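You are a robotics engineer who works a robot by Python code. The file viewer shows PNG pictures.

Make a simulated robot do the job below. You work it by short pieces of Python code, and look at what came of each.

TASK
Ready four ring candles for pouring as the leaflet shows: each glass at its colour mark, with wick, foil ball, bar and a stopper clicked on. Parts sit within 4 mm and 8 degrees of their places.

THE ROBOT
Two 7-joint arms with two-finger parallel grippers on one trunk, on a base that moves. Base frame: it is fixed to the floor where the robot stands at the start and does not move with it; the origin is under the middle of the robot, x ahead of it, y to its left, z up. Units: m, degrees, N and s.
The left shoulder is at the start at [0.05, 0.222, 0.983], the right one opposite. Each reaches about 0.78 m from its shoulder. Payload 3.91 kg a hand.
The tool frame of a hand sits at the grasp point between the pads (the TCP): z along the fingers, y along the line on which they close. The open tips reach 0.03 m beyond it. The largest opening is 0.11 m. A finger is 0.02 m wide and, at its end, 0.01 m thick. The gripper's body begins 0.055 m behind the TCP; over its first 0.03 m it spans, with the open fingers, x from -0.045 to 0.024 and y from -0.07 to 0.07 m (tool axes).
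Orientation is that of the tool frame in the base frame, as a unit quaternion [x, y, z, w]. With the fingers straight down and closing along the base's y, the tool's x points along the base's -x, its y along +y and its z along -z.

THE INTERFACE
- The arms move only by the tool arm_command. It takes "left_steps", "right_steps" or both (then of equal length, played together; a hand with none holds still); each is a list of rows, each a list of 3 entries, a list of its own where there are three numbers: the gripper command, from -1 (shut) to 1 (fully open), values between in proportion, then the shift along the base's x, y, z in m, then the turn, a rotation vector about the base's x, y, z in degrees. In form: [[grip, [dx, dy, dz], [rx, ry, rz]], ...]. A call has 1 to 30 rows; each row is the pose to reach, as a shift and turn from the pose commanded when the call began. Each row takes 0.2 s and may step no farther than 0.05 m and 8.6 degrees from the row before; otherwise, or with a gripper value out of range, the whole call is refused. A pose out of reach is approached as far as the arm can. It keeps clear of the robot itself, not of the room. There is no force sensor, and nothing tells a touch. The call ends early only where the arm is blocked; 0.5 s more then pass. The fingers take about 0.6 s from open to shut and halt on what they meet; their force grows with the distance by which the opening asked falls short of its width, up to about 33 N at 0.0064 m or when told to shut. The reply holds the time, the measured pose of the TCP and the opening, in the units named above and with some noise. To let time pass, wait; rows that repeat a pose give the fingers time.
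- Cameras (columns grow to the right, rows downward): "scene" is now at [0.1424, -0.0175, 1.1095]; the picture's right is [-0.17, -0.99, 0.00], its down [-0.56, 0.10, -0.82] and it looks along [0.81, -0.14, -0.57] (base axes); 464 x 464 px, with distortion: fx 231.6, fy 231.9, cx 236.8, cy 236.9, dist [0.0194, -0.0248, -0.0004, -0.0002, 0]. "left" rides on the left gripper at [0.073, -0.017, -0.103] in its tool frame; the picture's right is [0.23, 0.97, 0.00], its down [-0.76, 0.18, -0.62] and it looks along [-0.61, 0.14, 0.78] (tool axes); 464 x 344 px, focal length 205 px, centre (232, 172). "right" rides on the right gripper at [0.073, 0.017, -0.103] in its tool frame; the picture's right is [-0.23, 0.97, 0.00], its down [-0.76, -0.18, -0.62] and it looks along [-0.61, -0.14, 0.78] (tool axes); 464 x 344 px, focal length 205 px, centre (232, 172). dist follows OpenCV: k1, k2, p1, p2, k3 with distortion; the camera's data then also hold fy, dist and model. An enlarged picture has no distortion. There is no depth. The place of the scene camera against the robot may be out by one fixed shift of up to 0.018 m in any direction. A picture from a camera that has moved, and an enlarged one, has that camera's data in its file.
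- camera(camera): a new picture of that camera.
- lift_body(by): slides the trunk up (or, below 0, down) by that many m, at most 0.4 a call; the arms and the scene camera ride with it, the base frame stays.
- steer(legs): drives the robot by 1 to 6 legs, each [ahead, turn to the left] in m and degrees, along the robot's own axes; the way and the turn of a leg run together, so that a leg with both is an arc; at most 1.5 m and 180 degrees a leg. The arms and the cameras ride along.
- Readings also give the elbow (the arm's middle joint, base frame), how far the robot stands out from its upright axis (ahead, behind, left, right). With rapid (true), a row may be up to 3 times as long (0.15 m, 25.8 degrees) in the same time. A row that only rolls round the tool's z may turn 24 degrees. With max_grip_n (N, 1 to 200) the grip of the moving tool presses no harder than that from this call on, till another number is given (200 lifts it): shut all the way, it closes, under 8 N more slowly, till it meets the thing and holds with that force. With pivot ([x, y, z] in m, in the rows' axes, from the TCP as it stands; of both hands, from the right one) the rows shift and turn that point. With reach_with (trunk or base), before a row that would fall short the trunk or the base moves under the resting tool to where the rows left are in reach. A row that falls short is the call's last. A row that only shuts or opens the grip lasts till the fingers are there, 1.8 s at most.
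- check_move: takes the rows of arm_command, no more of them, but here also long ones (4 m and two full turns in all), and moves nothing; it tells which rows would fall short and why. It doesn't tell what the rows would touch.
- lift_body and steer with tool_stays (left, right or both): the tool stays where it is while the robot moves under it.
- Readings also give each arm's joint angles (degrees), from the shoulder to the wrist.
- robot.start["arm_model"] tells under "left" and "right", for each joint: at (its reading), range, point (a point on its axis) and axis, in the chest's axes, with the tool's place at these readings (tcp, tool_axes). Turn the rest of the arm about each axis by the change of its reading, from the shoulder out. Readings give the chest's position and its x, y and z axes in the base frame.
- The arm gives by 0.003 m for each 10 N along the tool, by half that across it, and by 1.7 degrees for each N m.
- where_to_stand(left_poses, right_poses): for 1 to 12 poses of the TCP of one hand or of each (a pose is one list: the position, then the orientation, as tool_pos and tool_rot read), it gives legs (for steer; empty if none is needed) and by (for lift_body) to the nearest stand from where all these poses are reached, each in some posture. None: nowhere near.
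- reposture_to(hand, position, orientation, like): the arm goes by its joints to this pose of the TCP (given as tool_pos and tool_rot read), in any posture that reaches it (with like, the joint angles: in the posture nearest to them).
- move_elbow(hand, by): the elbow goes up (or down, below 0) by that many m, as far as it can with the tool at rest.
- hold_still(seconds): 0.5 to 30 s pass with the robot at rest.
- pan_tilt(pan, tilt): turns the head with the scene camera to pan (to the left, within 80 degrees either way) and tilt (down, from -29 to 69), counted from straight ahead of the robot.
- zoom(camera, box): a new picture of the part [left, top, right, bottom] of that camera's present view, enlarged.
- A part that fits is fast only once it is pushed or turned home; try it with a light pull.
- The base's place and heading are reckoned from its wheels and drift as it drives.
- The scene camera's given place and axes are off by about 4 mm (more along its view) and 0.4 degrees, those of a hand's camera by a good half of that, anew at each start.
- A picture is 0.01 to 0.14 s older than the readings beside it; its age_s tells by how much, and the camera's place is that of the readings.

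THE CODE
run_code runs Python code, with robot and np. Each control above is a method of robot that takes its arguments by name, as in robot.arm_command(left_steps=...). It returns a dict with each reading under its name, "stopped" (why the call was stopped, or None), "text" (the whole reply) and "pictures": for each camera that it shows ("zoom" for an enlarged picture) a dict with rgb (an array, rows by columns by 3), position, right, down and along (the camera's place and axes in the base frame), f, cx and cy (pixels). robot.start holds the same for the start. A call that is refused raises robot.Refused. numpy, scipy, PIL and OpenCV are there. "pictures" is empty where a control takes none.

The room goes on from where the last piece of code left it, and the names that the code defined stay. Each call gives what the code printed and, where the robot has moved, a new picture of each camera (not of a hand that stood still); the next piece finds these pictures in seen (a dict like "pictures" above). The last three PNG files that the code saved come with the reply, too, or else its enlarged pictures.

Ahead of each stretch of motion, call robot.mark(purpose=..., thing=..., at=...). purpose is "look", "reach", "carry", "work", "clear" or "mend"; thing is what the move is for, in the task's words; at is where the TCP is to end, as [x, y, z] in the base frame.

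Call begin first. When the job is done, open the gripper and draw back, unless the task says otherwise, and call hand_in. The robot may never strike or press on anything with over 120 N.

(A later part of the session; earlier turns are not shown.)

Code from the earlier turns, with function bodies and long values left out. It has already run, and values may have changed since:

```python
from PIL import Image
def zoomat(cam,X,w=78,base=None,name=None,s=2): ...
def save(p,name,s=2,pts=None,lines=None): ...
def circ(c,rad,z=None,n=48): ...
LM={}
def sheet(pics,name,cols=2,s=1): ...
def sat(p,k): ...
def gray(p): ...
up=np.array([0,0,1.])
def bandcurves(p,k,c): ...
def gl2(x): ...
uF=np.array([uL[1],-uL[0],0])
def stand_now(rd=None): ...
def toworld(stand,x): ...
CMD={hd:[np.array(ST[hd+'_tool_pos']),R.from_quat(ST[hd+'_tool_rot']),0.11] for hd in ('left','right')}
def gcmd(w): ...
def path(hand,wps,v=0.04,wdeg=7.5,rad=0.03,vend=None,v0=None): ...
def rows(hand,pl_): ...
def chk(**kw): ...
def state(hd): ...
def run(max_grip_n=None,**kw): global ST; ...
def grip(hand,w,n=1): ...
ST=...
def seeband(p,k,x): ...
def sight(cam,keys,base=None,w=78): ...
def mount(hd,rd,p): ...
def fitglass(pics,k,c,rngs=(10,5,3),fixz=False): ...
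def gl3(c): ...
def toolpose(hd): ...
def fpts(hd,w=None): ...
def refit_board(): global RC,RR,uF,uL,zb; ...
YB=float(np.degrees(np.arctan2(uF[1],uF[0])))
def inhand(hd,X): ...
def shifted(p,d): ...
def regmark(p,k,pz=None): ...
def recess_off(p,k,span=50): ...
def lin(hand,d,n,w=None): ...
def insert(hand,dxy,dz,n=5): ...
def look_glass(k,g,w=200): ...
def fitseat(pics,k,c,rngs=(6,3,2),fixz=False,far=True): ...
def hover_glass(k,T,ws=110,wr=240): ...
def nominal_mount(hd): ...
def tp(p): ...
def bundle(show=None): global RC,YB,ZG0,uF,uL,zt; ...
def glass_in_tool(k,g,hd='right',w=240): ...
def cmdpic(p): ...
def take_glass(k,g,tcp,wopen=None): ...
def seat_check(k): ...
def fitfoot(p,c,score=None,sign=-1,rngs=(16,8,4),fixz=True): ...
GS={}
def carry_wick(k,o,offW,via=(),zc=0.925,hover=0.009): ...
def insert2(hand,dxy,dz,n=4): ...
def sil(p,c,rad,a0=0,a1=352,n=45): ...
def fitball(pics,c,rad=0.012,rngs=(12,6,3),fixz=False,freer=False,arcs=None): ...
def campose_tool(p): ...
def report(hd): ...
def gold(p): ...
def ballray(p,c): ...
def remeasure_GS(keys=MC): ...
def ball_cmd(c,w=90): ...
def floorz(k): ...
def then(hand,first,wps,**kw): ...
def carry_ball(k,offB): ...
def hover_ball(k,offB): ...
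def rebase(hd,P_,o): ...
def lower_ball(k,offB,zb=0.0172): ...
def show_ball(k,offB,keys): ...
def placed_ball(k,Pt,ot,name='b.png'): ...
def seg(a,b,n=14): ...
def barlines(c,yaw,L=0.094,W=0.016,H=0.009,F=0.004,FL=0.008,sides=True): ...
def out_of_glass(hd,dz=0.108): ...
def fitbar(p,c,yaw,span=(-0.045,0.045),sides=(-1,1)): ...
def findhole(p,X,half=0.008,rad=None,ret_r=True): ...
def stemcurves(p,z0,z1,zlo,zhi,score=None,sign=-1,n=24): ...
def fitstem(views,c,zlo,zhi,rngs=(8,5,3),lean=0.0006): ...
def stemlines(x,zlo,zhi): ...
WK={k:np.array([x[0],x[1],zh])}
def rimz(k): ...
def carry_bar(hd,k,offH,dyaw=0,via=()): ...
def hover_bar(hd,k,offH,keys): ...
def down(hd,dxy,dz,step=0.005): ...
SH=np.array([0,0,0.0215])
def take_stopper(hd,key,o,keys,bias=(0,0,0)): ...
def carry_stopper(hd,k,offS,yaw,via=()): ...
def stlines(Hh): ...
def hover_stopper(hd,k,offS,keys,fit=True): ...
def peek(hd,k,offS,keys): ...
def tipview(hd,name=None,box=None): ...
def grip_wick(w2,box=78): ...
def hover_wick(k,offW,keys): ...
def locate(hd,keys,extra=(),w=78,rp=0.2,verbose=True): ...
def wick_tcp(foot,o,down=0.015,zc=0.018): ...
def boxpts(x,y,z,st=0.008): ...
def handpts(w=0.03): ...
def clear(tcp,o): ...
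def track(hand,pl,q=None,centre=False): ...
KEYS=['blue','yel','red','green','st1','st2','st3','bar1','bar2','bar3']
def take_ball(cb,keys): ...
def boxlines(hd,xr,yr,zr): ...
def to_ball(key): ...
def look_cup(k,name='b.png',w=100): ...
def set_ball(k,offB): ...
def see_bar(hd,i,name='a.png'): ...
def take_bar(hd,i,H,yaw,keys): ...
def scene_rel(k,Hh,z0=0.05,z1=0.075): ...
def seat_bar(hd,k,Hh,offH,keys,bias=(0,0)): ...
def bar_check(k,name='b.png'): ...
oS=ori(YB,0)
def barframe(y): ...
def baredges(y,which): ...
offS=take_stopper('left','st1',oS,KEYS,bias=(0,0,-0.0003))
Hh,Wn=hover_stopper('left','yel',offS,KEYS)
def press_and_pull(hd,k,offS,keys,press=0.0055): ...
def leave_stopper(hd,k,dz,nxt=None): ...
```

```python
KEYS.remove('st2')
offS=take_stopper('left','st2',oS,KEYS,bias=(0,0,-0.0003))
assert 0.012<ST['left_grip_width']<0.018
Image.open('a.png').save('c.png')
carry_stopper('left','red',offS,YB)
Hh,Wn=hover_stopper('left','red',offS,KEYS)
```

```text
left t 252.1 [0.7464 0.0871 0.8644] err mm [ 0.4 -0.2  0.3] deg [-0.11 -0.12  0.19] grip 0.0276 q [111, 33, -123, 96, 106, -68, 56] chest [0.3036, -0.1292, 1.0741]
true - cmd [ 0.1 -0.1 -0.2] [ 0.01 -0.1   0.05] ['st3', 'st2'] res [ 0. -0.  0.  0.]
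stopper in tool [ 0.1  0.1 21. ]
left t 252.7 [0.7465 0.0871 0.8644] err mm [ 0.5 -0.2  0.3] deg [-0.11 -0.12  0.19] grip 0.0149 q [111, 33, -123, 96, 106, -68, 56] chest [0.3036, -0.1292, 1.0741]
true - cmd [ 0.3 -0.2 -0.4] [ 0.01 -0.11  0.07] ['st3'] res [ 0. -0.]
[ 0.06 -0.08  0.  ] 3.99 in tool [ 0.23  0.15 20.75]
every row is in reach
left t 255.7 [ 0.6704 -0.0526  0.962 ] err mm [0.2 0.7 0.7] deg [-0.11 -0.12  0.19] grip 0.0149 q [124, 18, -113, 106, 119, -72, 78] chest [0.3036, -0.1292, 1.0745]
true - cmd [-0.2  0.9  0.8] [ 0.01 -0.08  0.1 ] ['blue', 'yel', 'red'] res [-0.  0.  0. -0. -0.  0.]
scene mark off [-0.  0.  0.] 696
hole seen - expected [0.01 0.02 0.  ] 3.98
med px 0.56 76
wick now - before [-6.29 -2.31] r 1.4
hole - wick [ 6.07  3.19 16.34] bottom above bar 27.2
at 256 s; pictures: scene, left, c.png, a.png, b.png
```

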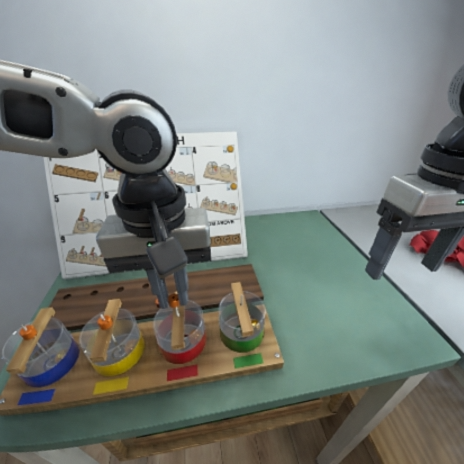

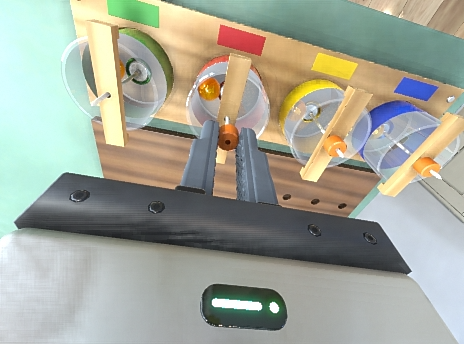

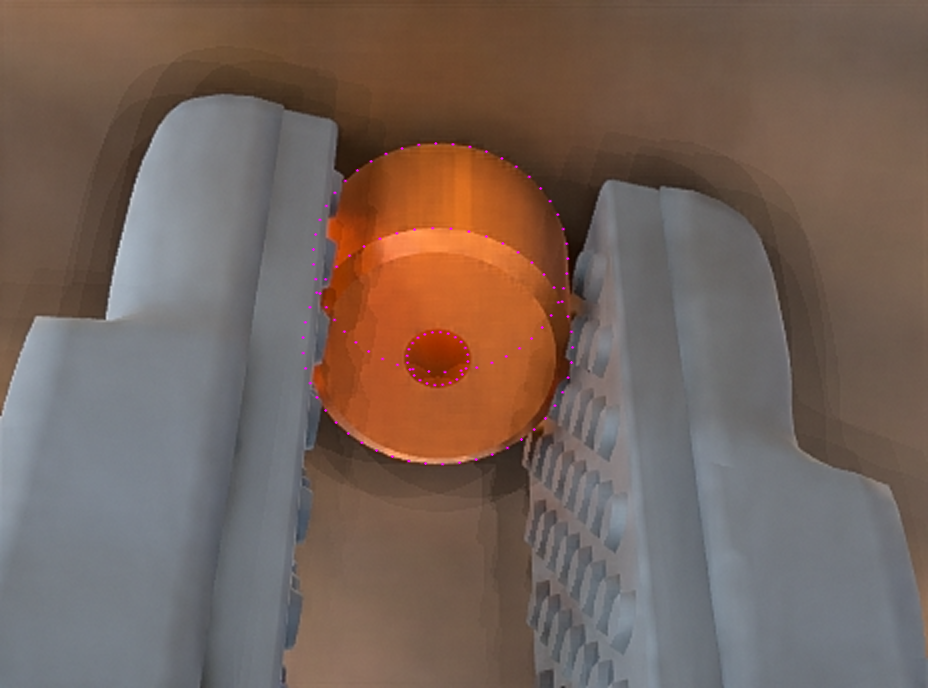

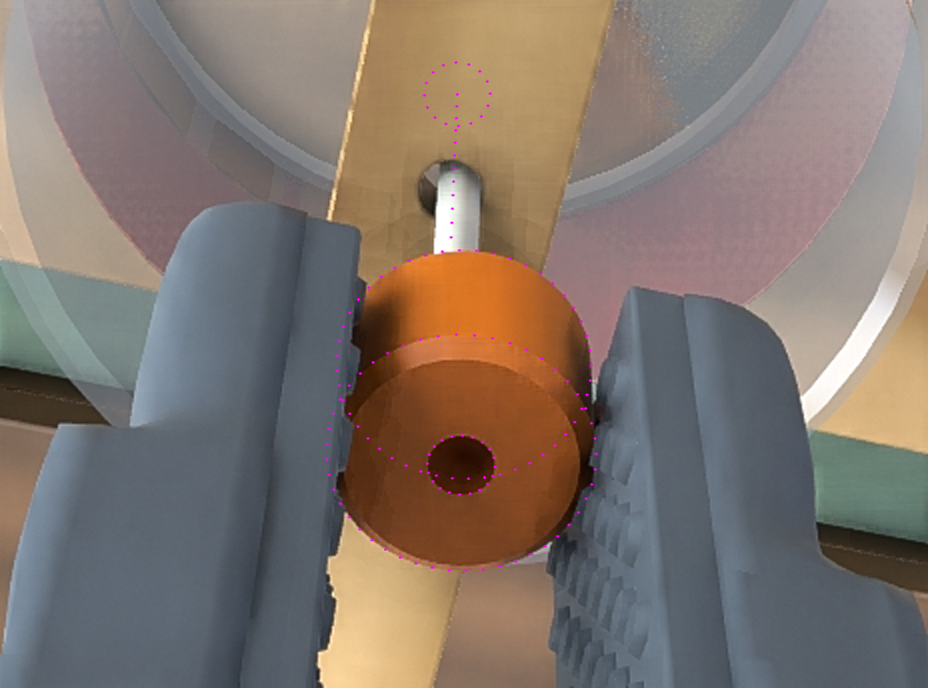

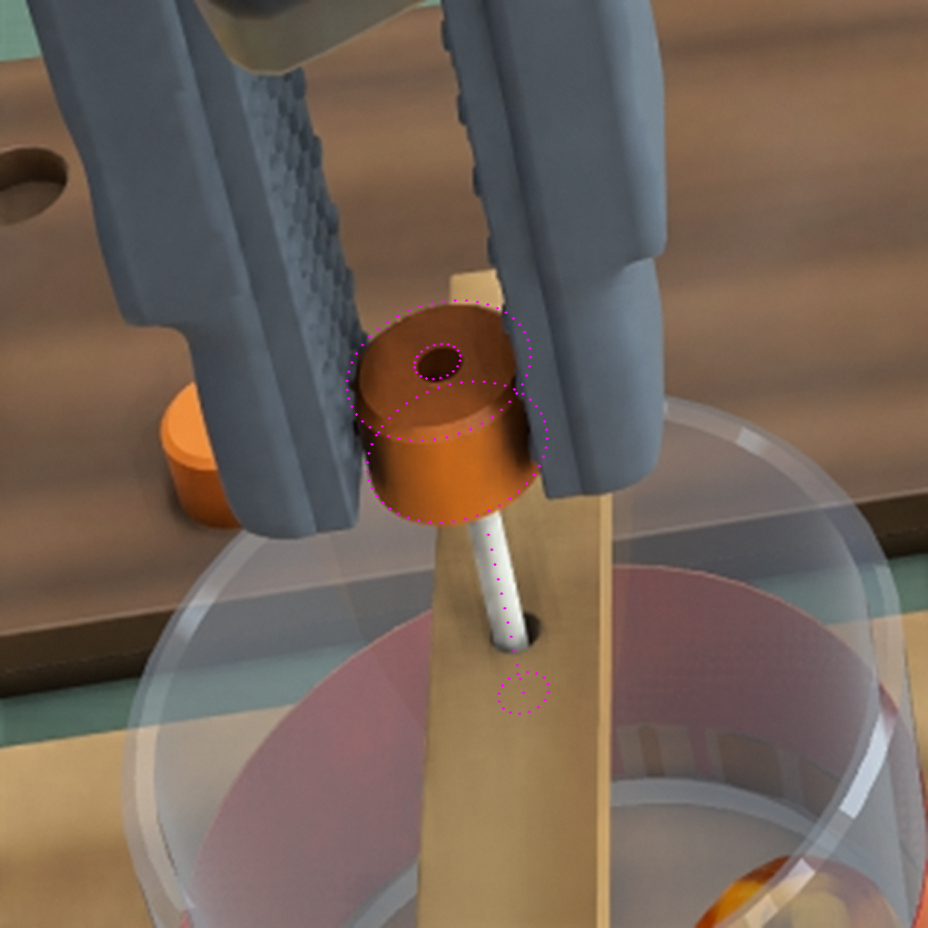

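```python
def wick_side(hd,k,Hh):
    zb=rimz(k)+0.009
    ph=cmdpic(zoomat(hd,Hh-[0,0,.015],w=78)); psz=shifted(zoomat('scene',Hh-[0,0,.015],w=60),regmark(zoomat('scene',LM[k]),k))
    out=[]
    for p,z0,z1 in ((ph,zb+0.002,zb+0.009),(psz,zb+0.003,zb+0.014)):
        x=fitstem([(p,z0,z1,-1)],WK[k],floorz(k),WK[k][2],lean=1e-5)
        v=WK[k]-p['position']; e=np.cross(v,up); e/=np.linalg.norm(e); s=(np.r_[x[:2],WK[k][2]]-WK[k])@e; out.append(s*e)
        print(p['cam'],'wick seen - stored across view',round(s*1000,2),e.round(2))
    Wn=WK[k]+np.mean(out,0); L=stlines(Hh)+[seg([Wn[0],Wn[1],zb],Wn,12),circ([Wn[0],Wn[1],zb],0.0023,n=16)]
    save(ph,'a.png',2,lines=L); save(psz,'b.png',2,lines=L); print('hole - wick',((Hh-Wn)*1000).round(2)); return Wn
Wn=wick_side('left','red',Hh)
z=zoomat('left',WK['green'],w=78); pgw=cmdpic(z); save(pgw,'c.png',2,pts=[WK['green']-[0,0,dz] for dz in (0,0.01,0.02)])
```

```text
scene mark off [-0.  0.  0.] 696
med px 0.24 53
left wick seen - stored across view -0.15 [ 0.31 -0.95  0.  ]
med px 0.2 51
scene wick seen - stored across view -0.0 [ 0.33 -0.94  0.  ]
hole - wick [-0.19  0.81 16.34]
at 256 s; pictures: a.png, b.png, c.png
```

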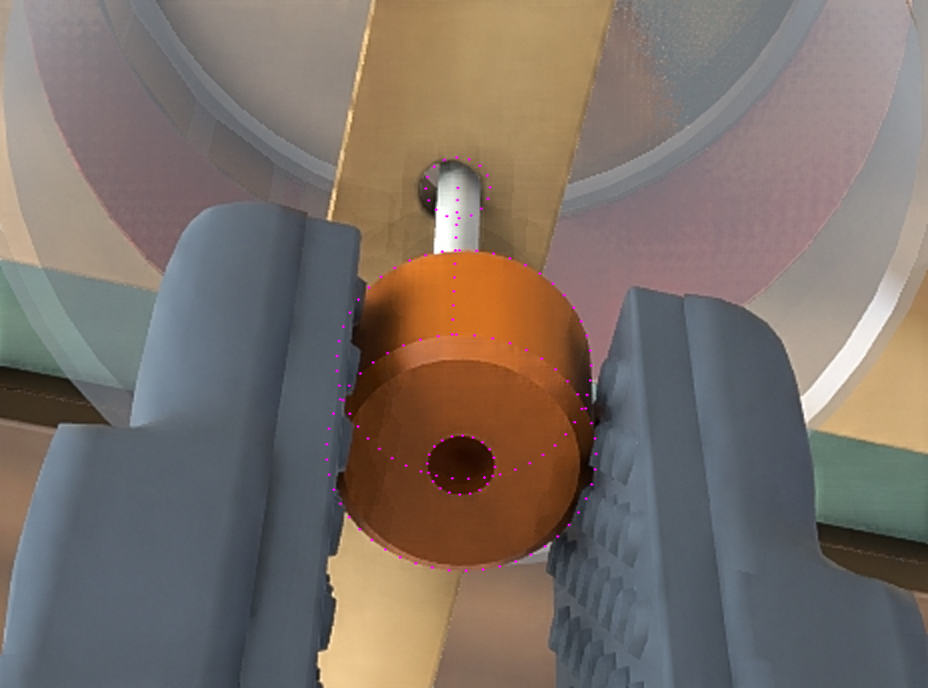

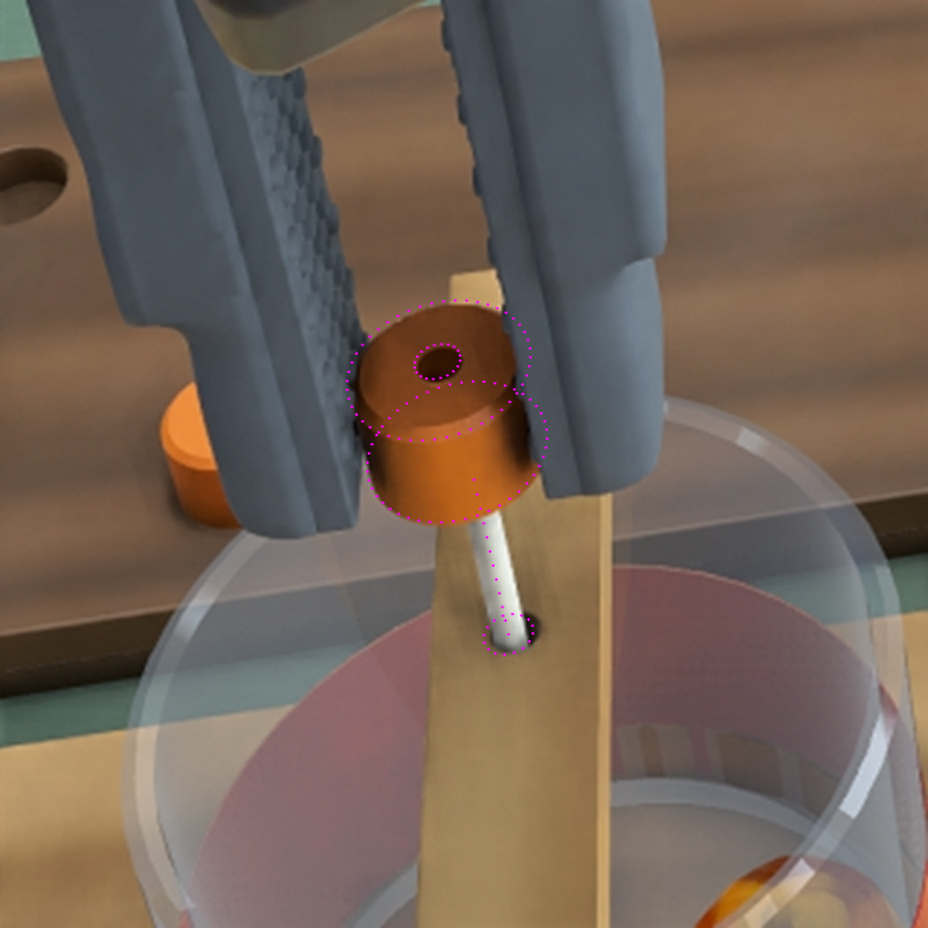

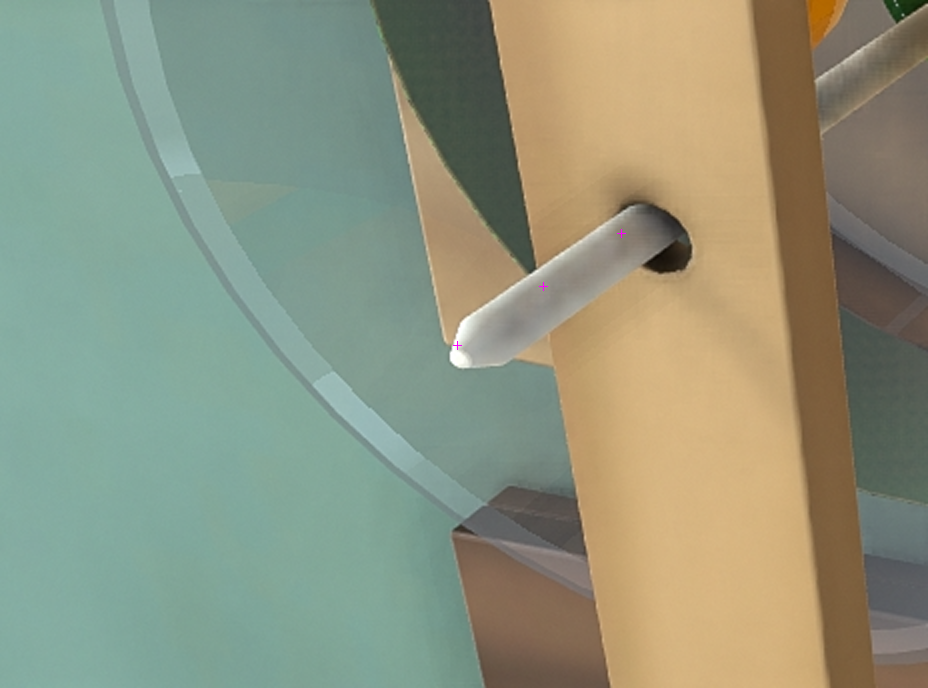

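```python
WK['red']=Wn
run(left=down('left',(Wn-Hh)[:2]+[0.0001,-0.0001],-0.0269))
Hp=peek('left','red',offS,KEYS)
```

```text
left t 257.5 [ 0.6692 -0.0547  0.9368] err mm [-1.1 -1.4  1.6] deg [-0.12 -0.05  0.09] grip 0.0149 q [122, 17, -114, 107, 116, -69, 80] chest [0.3034, -0.1292, 1.0746]
true - cmd [-0.6 -0.6  1. ] [-0.05 -0.04 -0.02] ['blue', 'yel', 'red'] res [-0.   0.   0.1  0.  -0.  -0. ]
scene mark off [-0. -0.  0.] 697
hole - wick [-0.53 -0.74 -9.59] bottom above bar 1.3
at 257 s; pictures: scene, left, a.png, b.png
```

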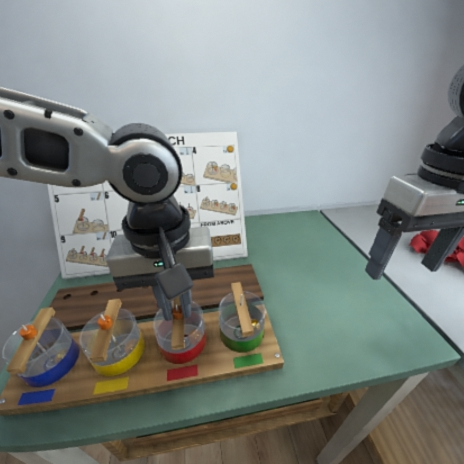

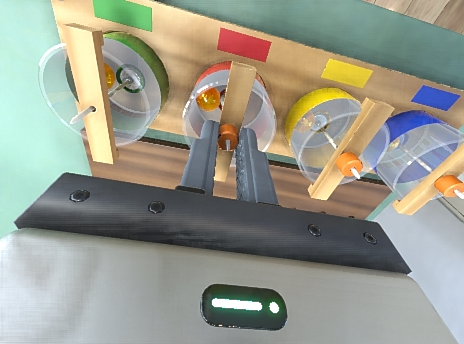

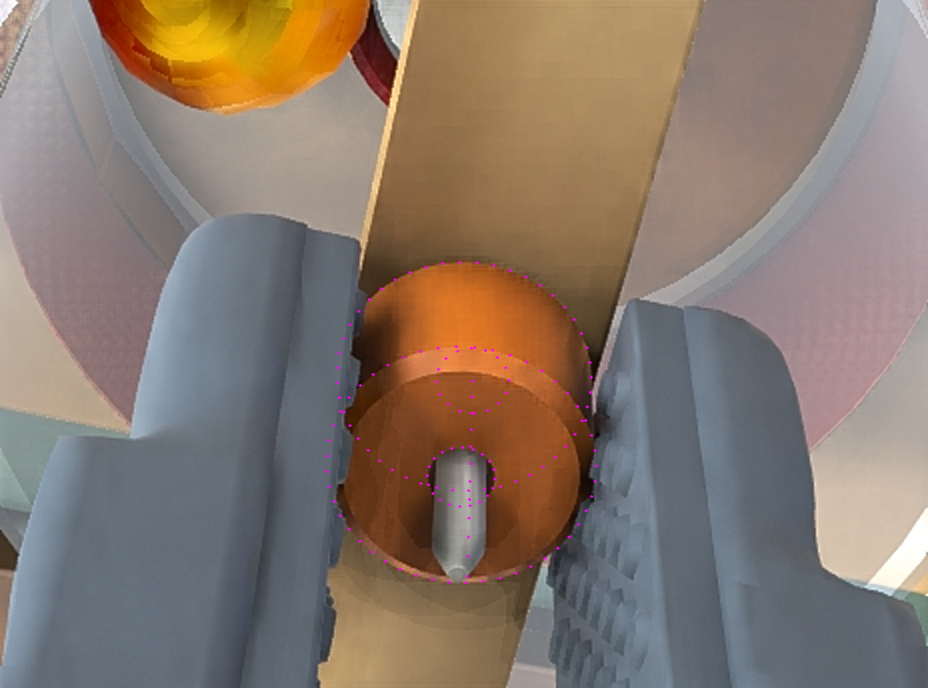

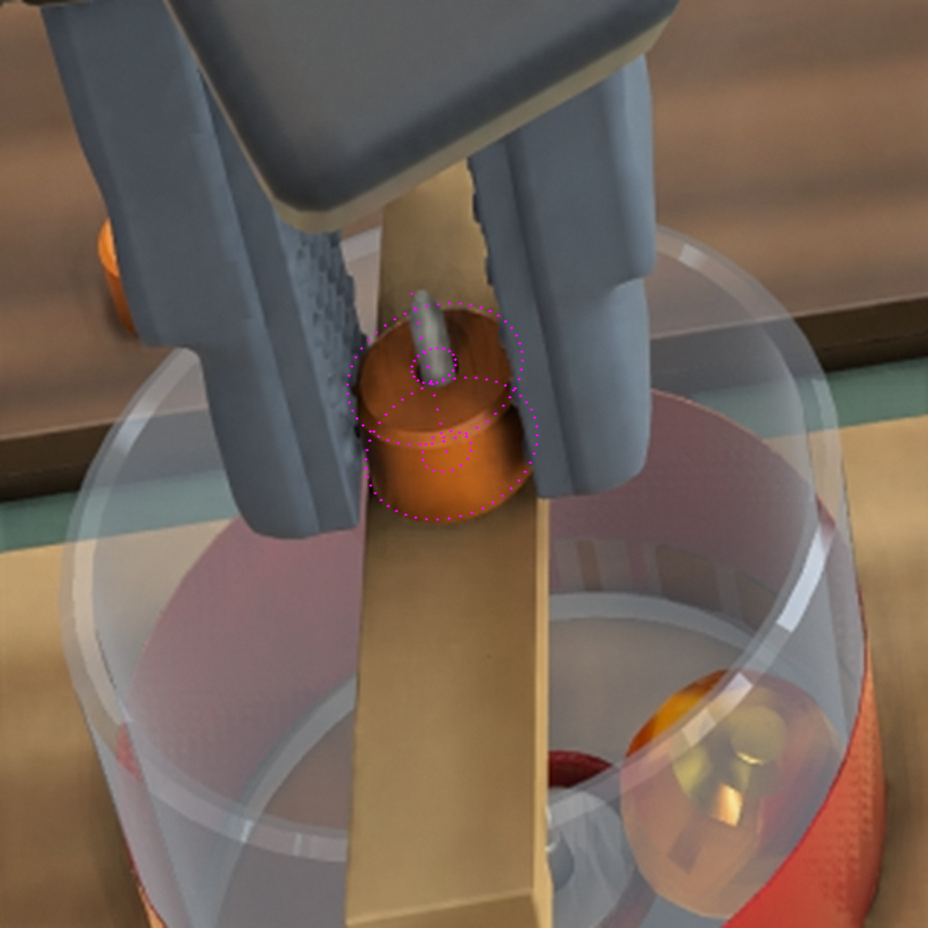

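```python
z1,z2=press_and_pull('left','red',offS,KEYS,press=0.006)
```

```text
left t 258.2 [ 0.6696 -0.0549  0.9365] err mm [-0.7 -1.6  7.3] deg [-0.1  -0.28  0.09] grip 0.0149 q [121, 17, -114, 107, 116, -69, 80] chest [0.3031, -0.1287, 1.0755]
true - cmd [-0.1 -1.   6.2] [ 0.04 -0.14  0.02] ['blue', 'yel', 'red'] res [ 0.   0.   0.1  0.  -0.1 -0. ]
left t 259.2 [ 0.6713 -0.0546  0.9382] err mm [ 1.  -1.3 -0. ] deg [-0.23 -0.05 -0.15] grip 0.0149 q [122, 17, -115, 107, 117, -69, 79] chest [0.304, -0.1298, 1.0736]
true - cmd [-0.2 -0.7  0.1] [-0.1  -0.04 -0.08] ['blue', 'yel', 'red'] res [-0.  0.  0. -0. -0. -0.]
stopper bottom over model bar: pressed 0.55 pulled 3.46
at 259 s; pictures: scene, a.png, b.png
```

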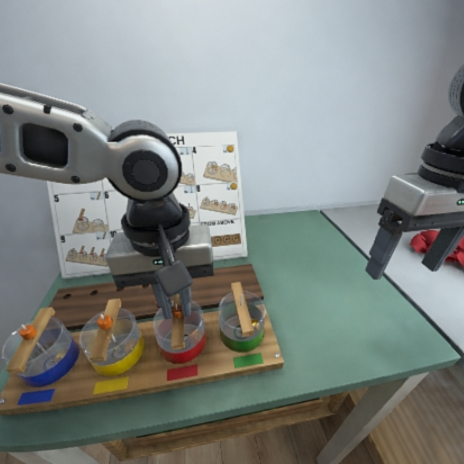

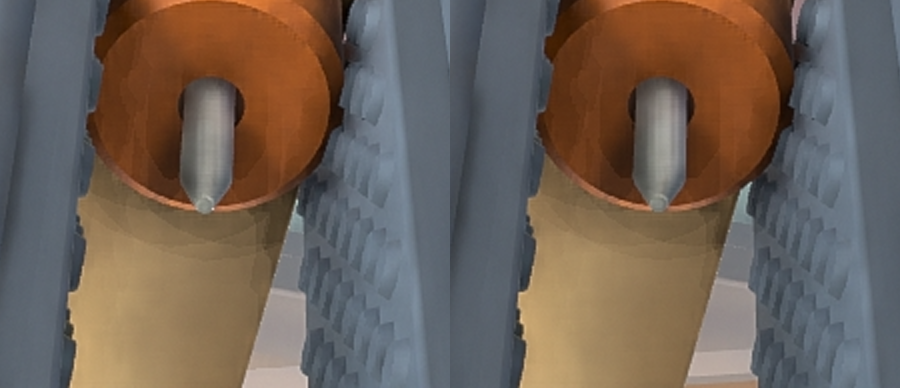

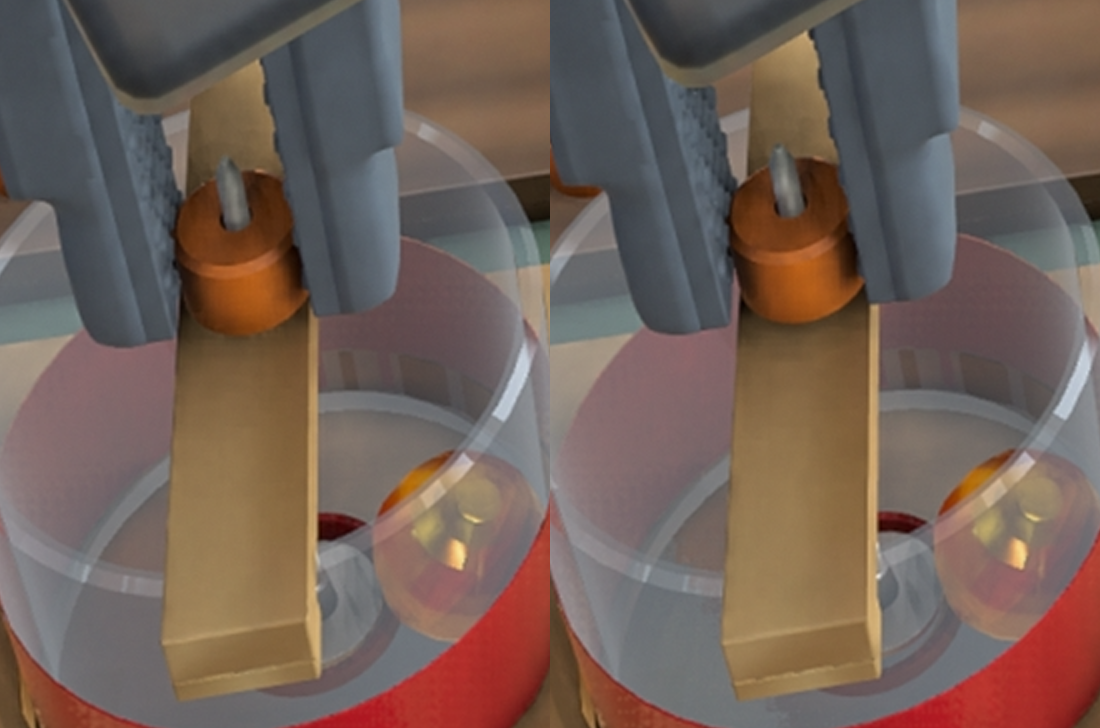

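```python
p,o,g_=CMD['left']; dxy=np.array([0.0003,0.0008,0])
run(left=[(p+dxy+[0,0,-0.0005],o,g_),(p+dxy+[0,0,-0.0018],o,g_),(p+dxy+[0,0,-0.003],o,g_)])
Hp=peek('left','red',offS,KEYS)
```

```text
left t 260.0 [ 0.6705 -0.0534  0.937 ] err mm [-0.1 -0.9  1.8] deg [-0.22 -0.17 -0.03] grip 0.0149 q [122, 17, -115, 107, 117, -69, 79] chest [0.3039, -0.1298, 1.0738]
true - cmd [-0.1 -0.7  1.1] [-0.09 -0.11 -0.04] ['blue', 'yel', 'red'] res [-0. -0.  0.  0. -0.  0.]
scene mark off [0. 0. 0.] 698
hole - wick [ 0.33 -0.02 -9.51] bottom above bar 1.4
at 260 s; pictures: scene, a.png, b.png
```

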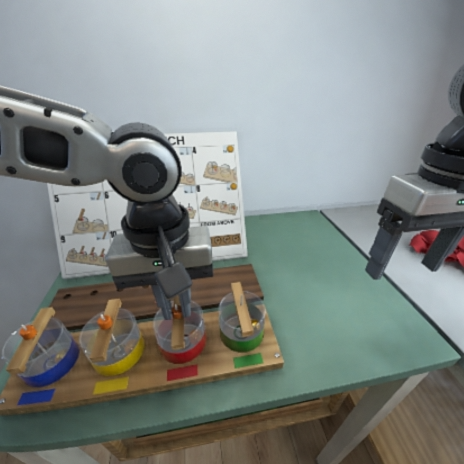

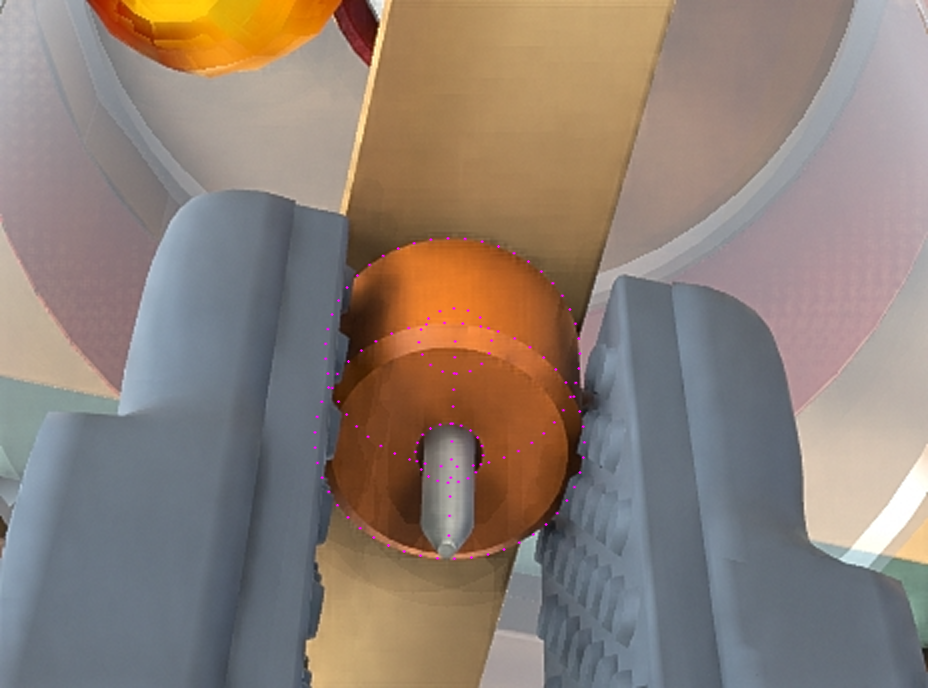

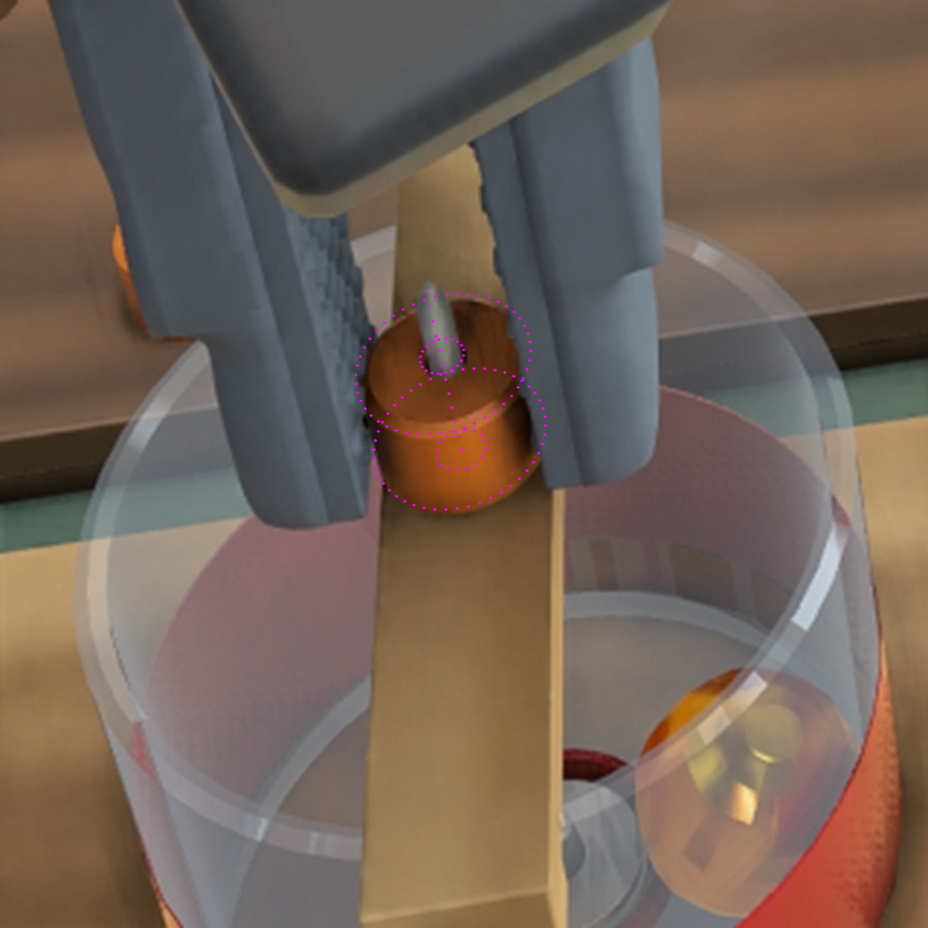

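```python
def leave_stopper2(hd,k,nxt):
    robot.mark(purpose='clear',thing='stopper',at=list(map(float,CMD[hd][0]+[0,0,0.045])))
    run(**{hd:grip(hd,0.028,3)})
    preS=LM[nxt]-oS.apply(SH)+[0,0,0.026]; c=CMD[hd][0]
    pl=path(hd,[((c[0],c[1],0.978),None),((preS[0],preS[1],0.972),oS,0.028),(preS,oS,0.028)],v=0.026,v0=0.006,vend=0.004,rad=0.012)
    for p_,o_,w_ in pl: print(p_.round(3),end=' ')
    chk(**{hd:pl})
    robot.mark(purpose='reach',thing='stopper',at=list(map(float,preS-[0,0,0.026])))
    run(**{hd:pl})
    Pt,ot=locate(hd,KEYS); rebase(hd,Pt,ot); print('stopper in tool',(inhand(hd,LM[nxt])*1000).round(1))
    z=cmdpic(zoomat(hd,LM[nxt],w=120)); save(z,'a.png',2,lines=stlines(LM[nxt]))
    bar_check(k)
print('st3 vs red bar end: fwd gap',round((LM['st3']@uF-0.01-(GS['red']@uF+0.047))*1000,1))
leave_stopper2('left','red','st3')
```

```text
st3 vs red bar end: fwd gap 29.0
left t 261.0 [ 0.6713 -0.0536  0.9335] err mm [ 0.7 -1.1 -1.7] deg [-0.23 -0.05 -0.03] grip 0.0277 q [122, 17, -115, 107, 116, -69, 79] chest [0.3041, -0.1297, 1.0737]
[ 0.671 -0.053  0.946] [ 0.671 -0.053  0.966] [ 0.681 -0.045  0.977] [ 0.701 -0.031  0.976] [ 0.722 -0.017  0.974] [ 0.742 -0.003  0.972] [0.749 0.003 0.957] [0.749 0.003 0.932] [0.749 0.003 0.911] [0.749 0.003 0.897] [0.749 0.003 0.89 ] every row is in reach
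left t 263.6 [0.7493 0.0017 0.8905] err mm [-0.1 -0.8  0.1] deg [-0.01  0.11  0.19] grip 0.0277 q [113, 20, -120, 92, 112, -69, 64] chest [0.3034, -0.1282, 1.0753]
true - cmd [-0.4 -0.5 -0.2] [-0.    0.02  0.09] ['st3'] res [-0. -0.]
stopper in tool [-0.5  0.4 47.3]
scene mark off [-0.   0.1  0. ] 702
at 264 s; pictures: scene, left, a.png, b.png
```

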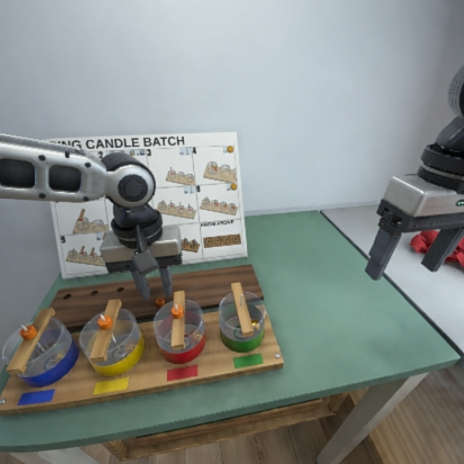

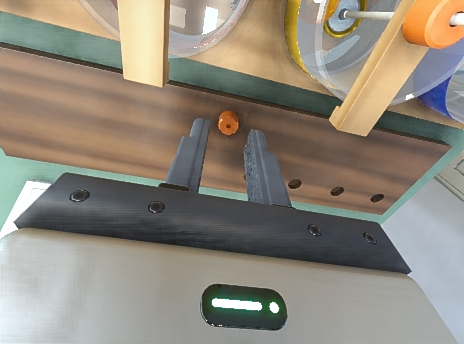

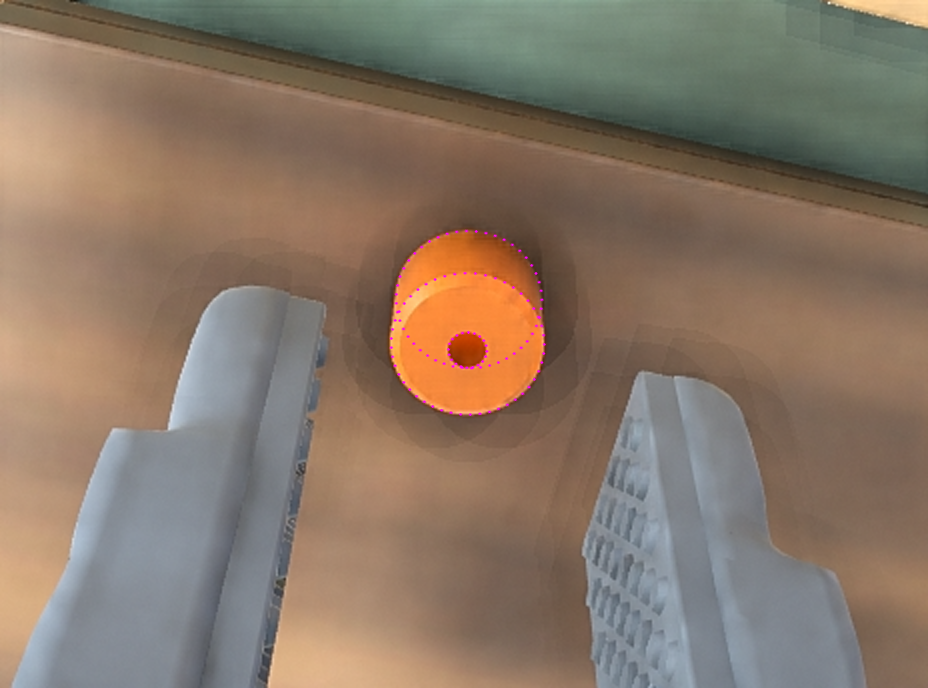

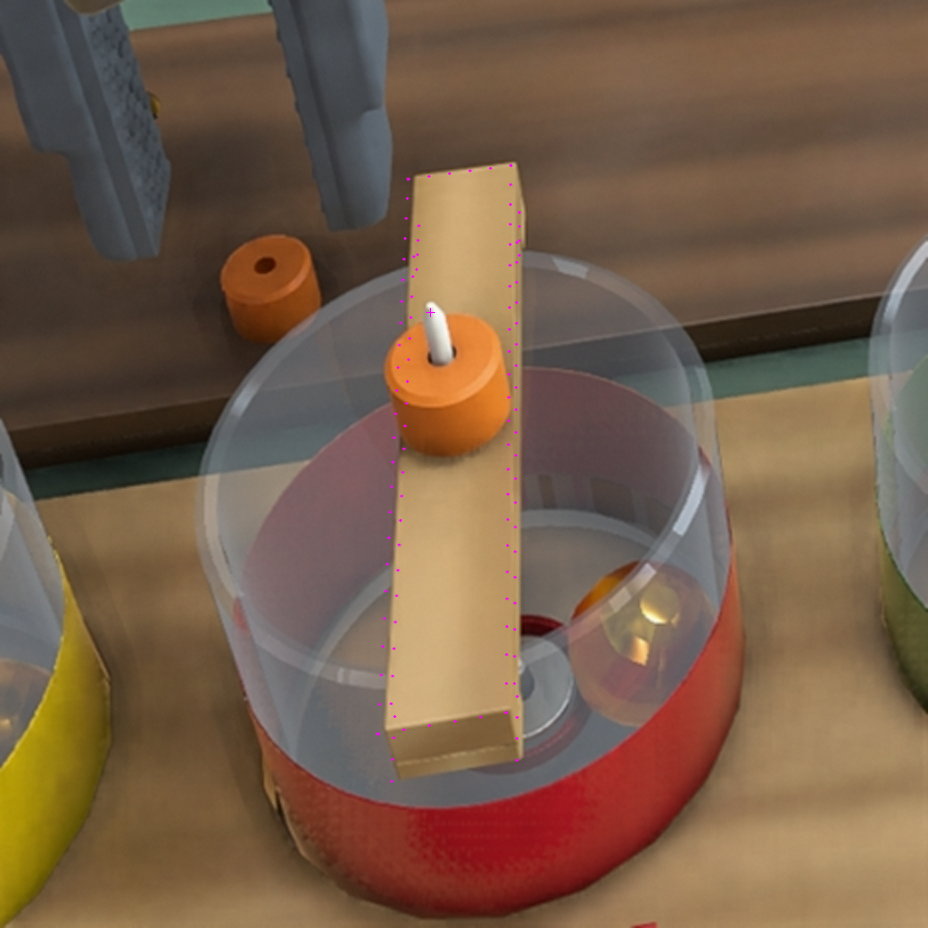

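```python
k_='green'; zb=rimz(k_)+0.009
ps=shifted(zoomat('scene',WK[k_]-[0,0,0.015],w=60),regmark(zoomat('scene',LM[k_]),k_))
x=fitstem([(ps,zb+0.004,zb+0.019,0),(pgw,zb+0.004,zb+0.019,0)],WK[k_],floorz(k_),WK[k_][2],lean=0.0001,rngs=(10,5,3)); print('green wick now - stored',((x[:2]-WK[k_][:2])*1000).round(2),'r',round(x[4]*1000,2))
if np.linalg.norm(x[:2]-WK[k_][:2])<0.001 and abs(x[4]-0.0015)<0.0002: WK[k_]=np.r_[x[:2],WK[k_][2]]
KEYS.remove('st3')
offS=take_stopper('left','st3',oS,KEYS,bias=(0,0,-0.0003))
assert 0.012<ST['left_grip_width']<0.018
Image.open('a.png').save('c.png')
carry_stopper('left','green',offS,YB)
Hh,_=hover_stopper('left','green',offS,KEYS,fit=False)
Wn=wick_side('left','green',Hh)
```

```text
scene mark off [ 0.   0.1 -0. ] 677
med px 0.25 90
green wick now - stored [0.64 0.23] r 1.53
left t 264.7 [0.7503 0.0018 0.8641] err mm [ 0.9 -0.7 -0. ] deg [-0.01  0.11  0.07] grip 0.0277 q [110, 19, -121, 92, 110, -67, 64] chest [0.3034, -0.1282, 1.0753]
true - cmd [ 0.1 -1.  -0.2] [-0.03  0.03  0.05] ['st3'] res [-0. -0.]
stopper in tool [-0.1  1.  21. ]
left t 265.3 [0.7503 0.0018 0.8639] err mm [ 0.9 -0.7 -0.2] deg [-0.12  0.11 -0.27] grip 0.0145 q [110, 19, -121, 92, 109, -67, 64] chest [0.3034, -0.1282, 1.0753]
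true - cmd [ 0.3 -0.8 -0.3] [-0.02  0.03 -0.18] [] res []
[ 0.41 -0.59  0.  ] 3.98 in tool [-0.17  0.15 20.86]
every row is in reach
left t 268.3 [ 0.6844 -0.1499  0.9616] err mm [-0.6 -1.3  0.2] deg [-0.12  0.11 -0.27] grip 0.0145 q [121, 0, -109, 90, 122, -74, 80] chest [0.3033, -0.1282, 1.0749]
true - cmd [ 0.  -0.2 -0.1] [-0.01  0.01 -0.24] ['yel', 'red', 'green'] res [ 0.   0.  -0.1 -0.   0.  -0. ]
scene mark off [ 0.1  0.1 -0. ] 675
hole - wick [ 0.   -0.17 15.36] bottom above bar 26.3
scene mark off [ 0.1  0.1 -0. ] 674
med px 0.07 53
left wick seen - stored across view -0.31 [ 0.32 -0.95  0.  ]
med px 0.25 53
scene wick seen - stored across view 0.95 [-0.08 -1.    0.  ]
hole - wick [ 0.09  0.16 15.36]
at 268 s; pictures: scene, left, c.png, a.png, b.png
```

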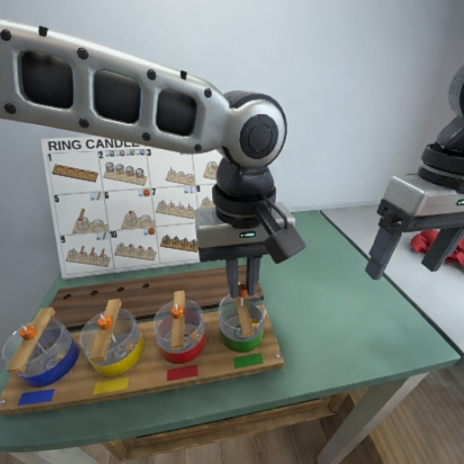

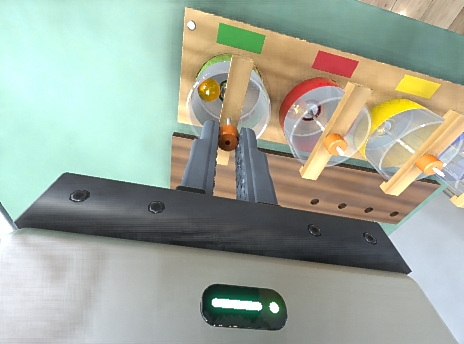

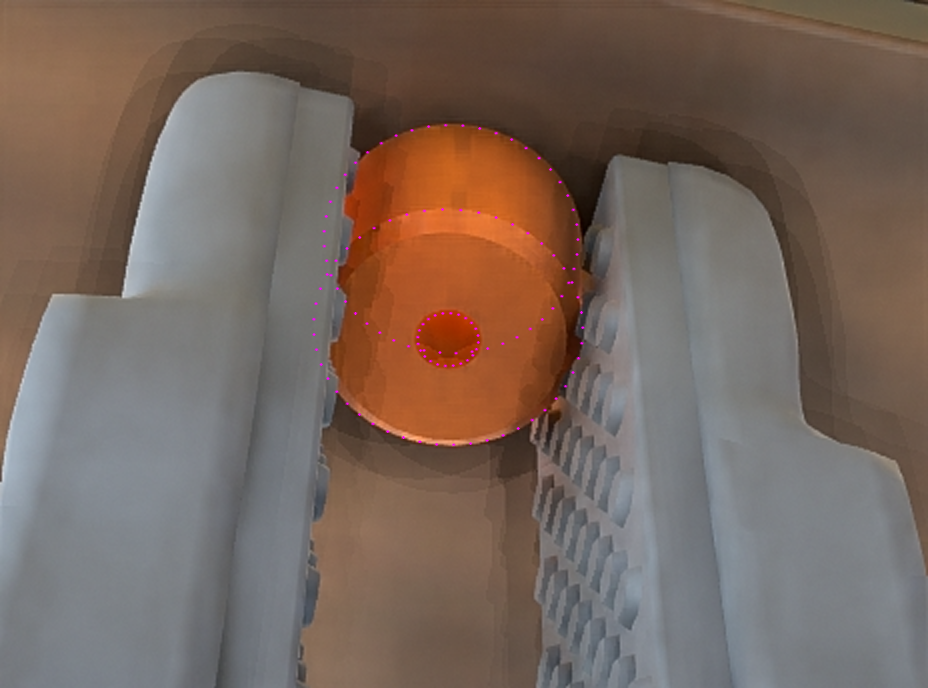

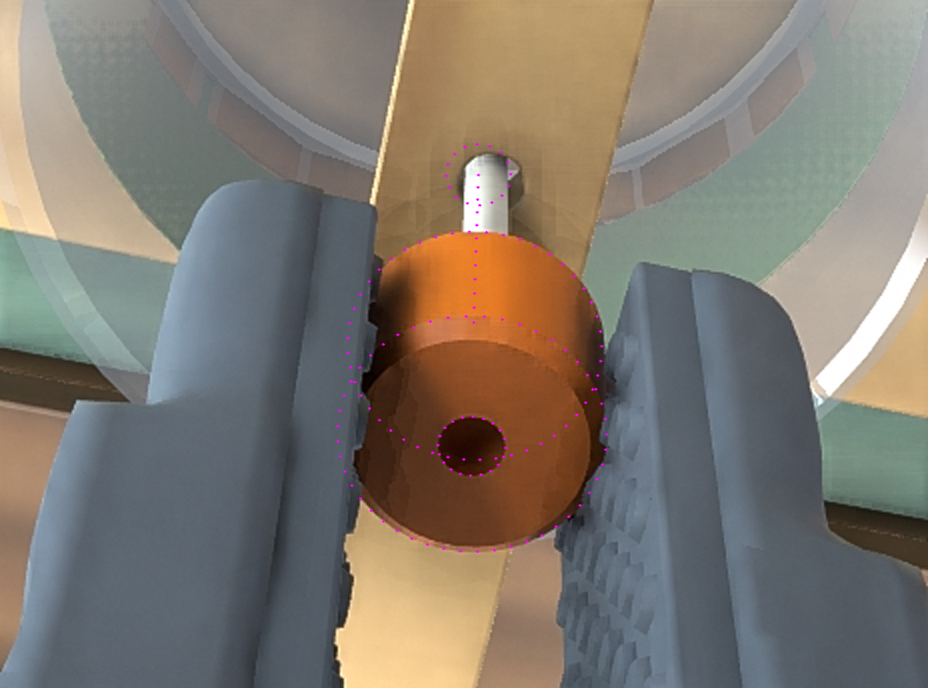

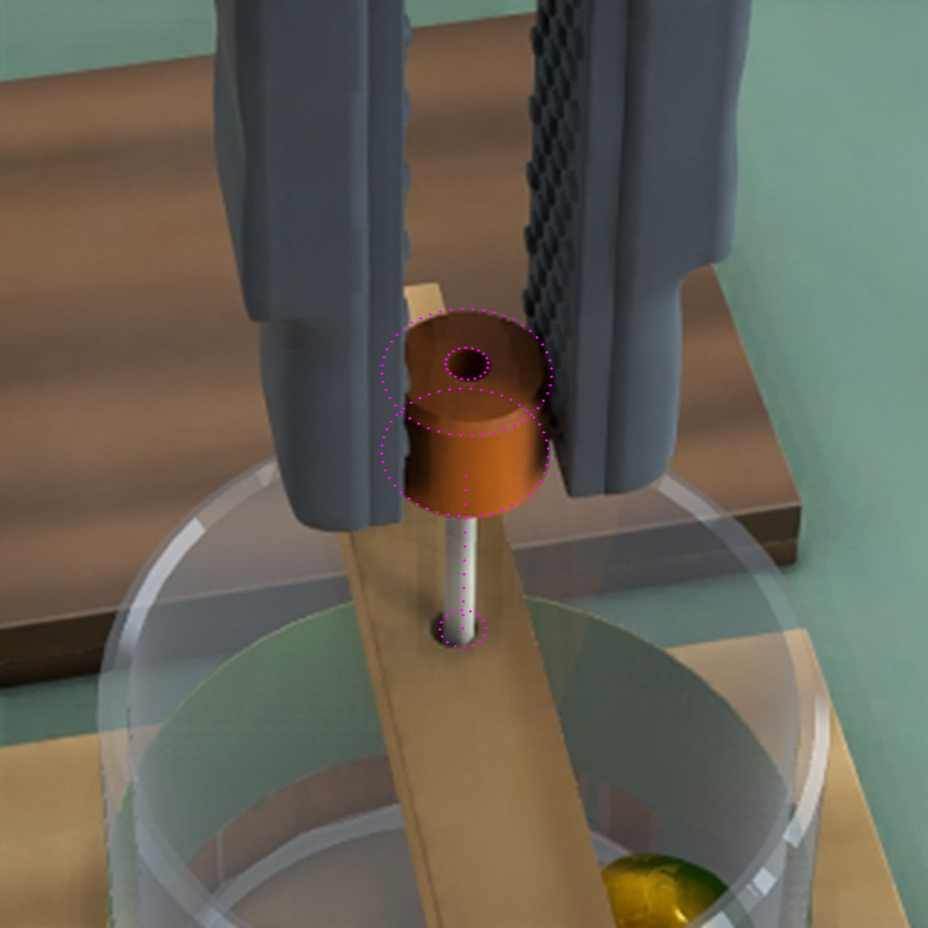

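```python
Wn=WK['green']+[-0.00007,0.0002,0]; WK['green']=Wn
run(left=down('left',(Wn-Hh)[:2]+[0,0.0001],-0.0261))
Hp=peek('left','green',offS,KEYS); print('stopper - glass centre',((Hp-GS['green'])[:2]*1000).round(2))
```

```text
left t 270.2 [ 0.6859 -0.1475  0.9359] err mm [1.  0.8 0.8] deg [-0.22  0.09 -0.03] grip 0.0145 q [118, 0, -111, 91, 120, -71, 81] chest [0.3032, -0.1283, 1.075]
true - cmd [0.2 0.3 1. ] [-0.08  0.   -0.01] ['yel', 'red', 'green'] res [ 0.   0.  -0.1 -0.   0.  -0. ]
scene mark off [ 0.   0.1 -0. ] 675
hole - wick [ 0.18  0.38 -9.73] bottom above bar 1.2
stopper - glass centre [0.99 0.97]
at 270 s; pictures: scene, left, a.png, b.png
```

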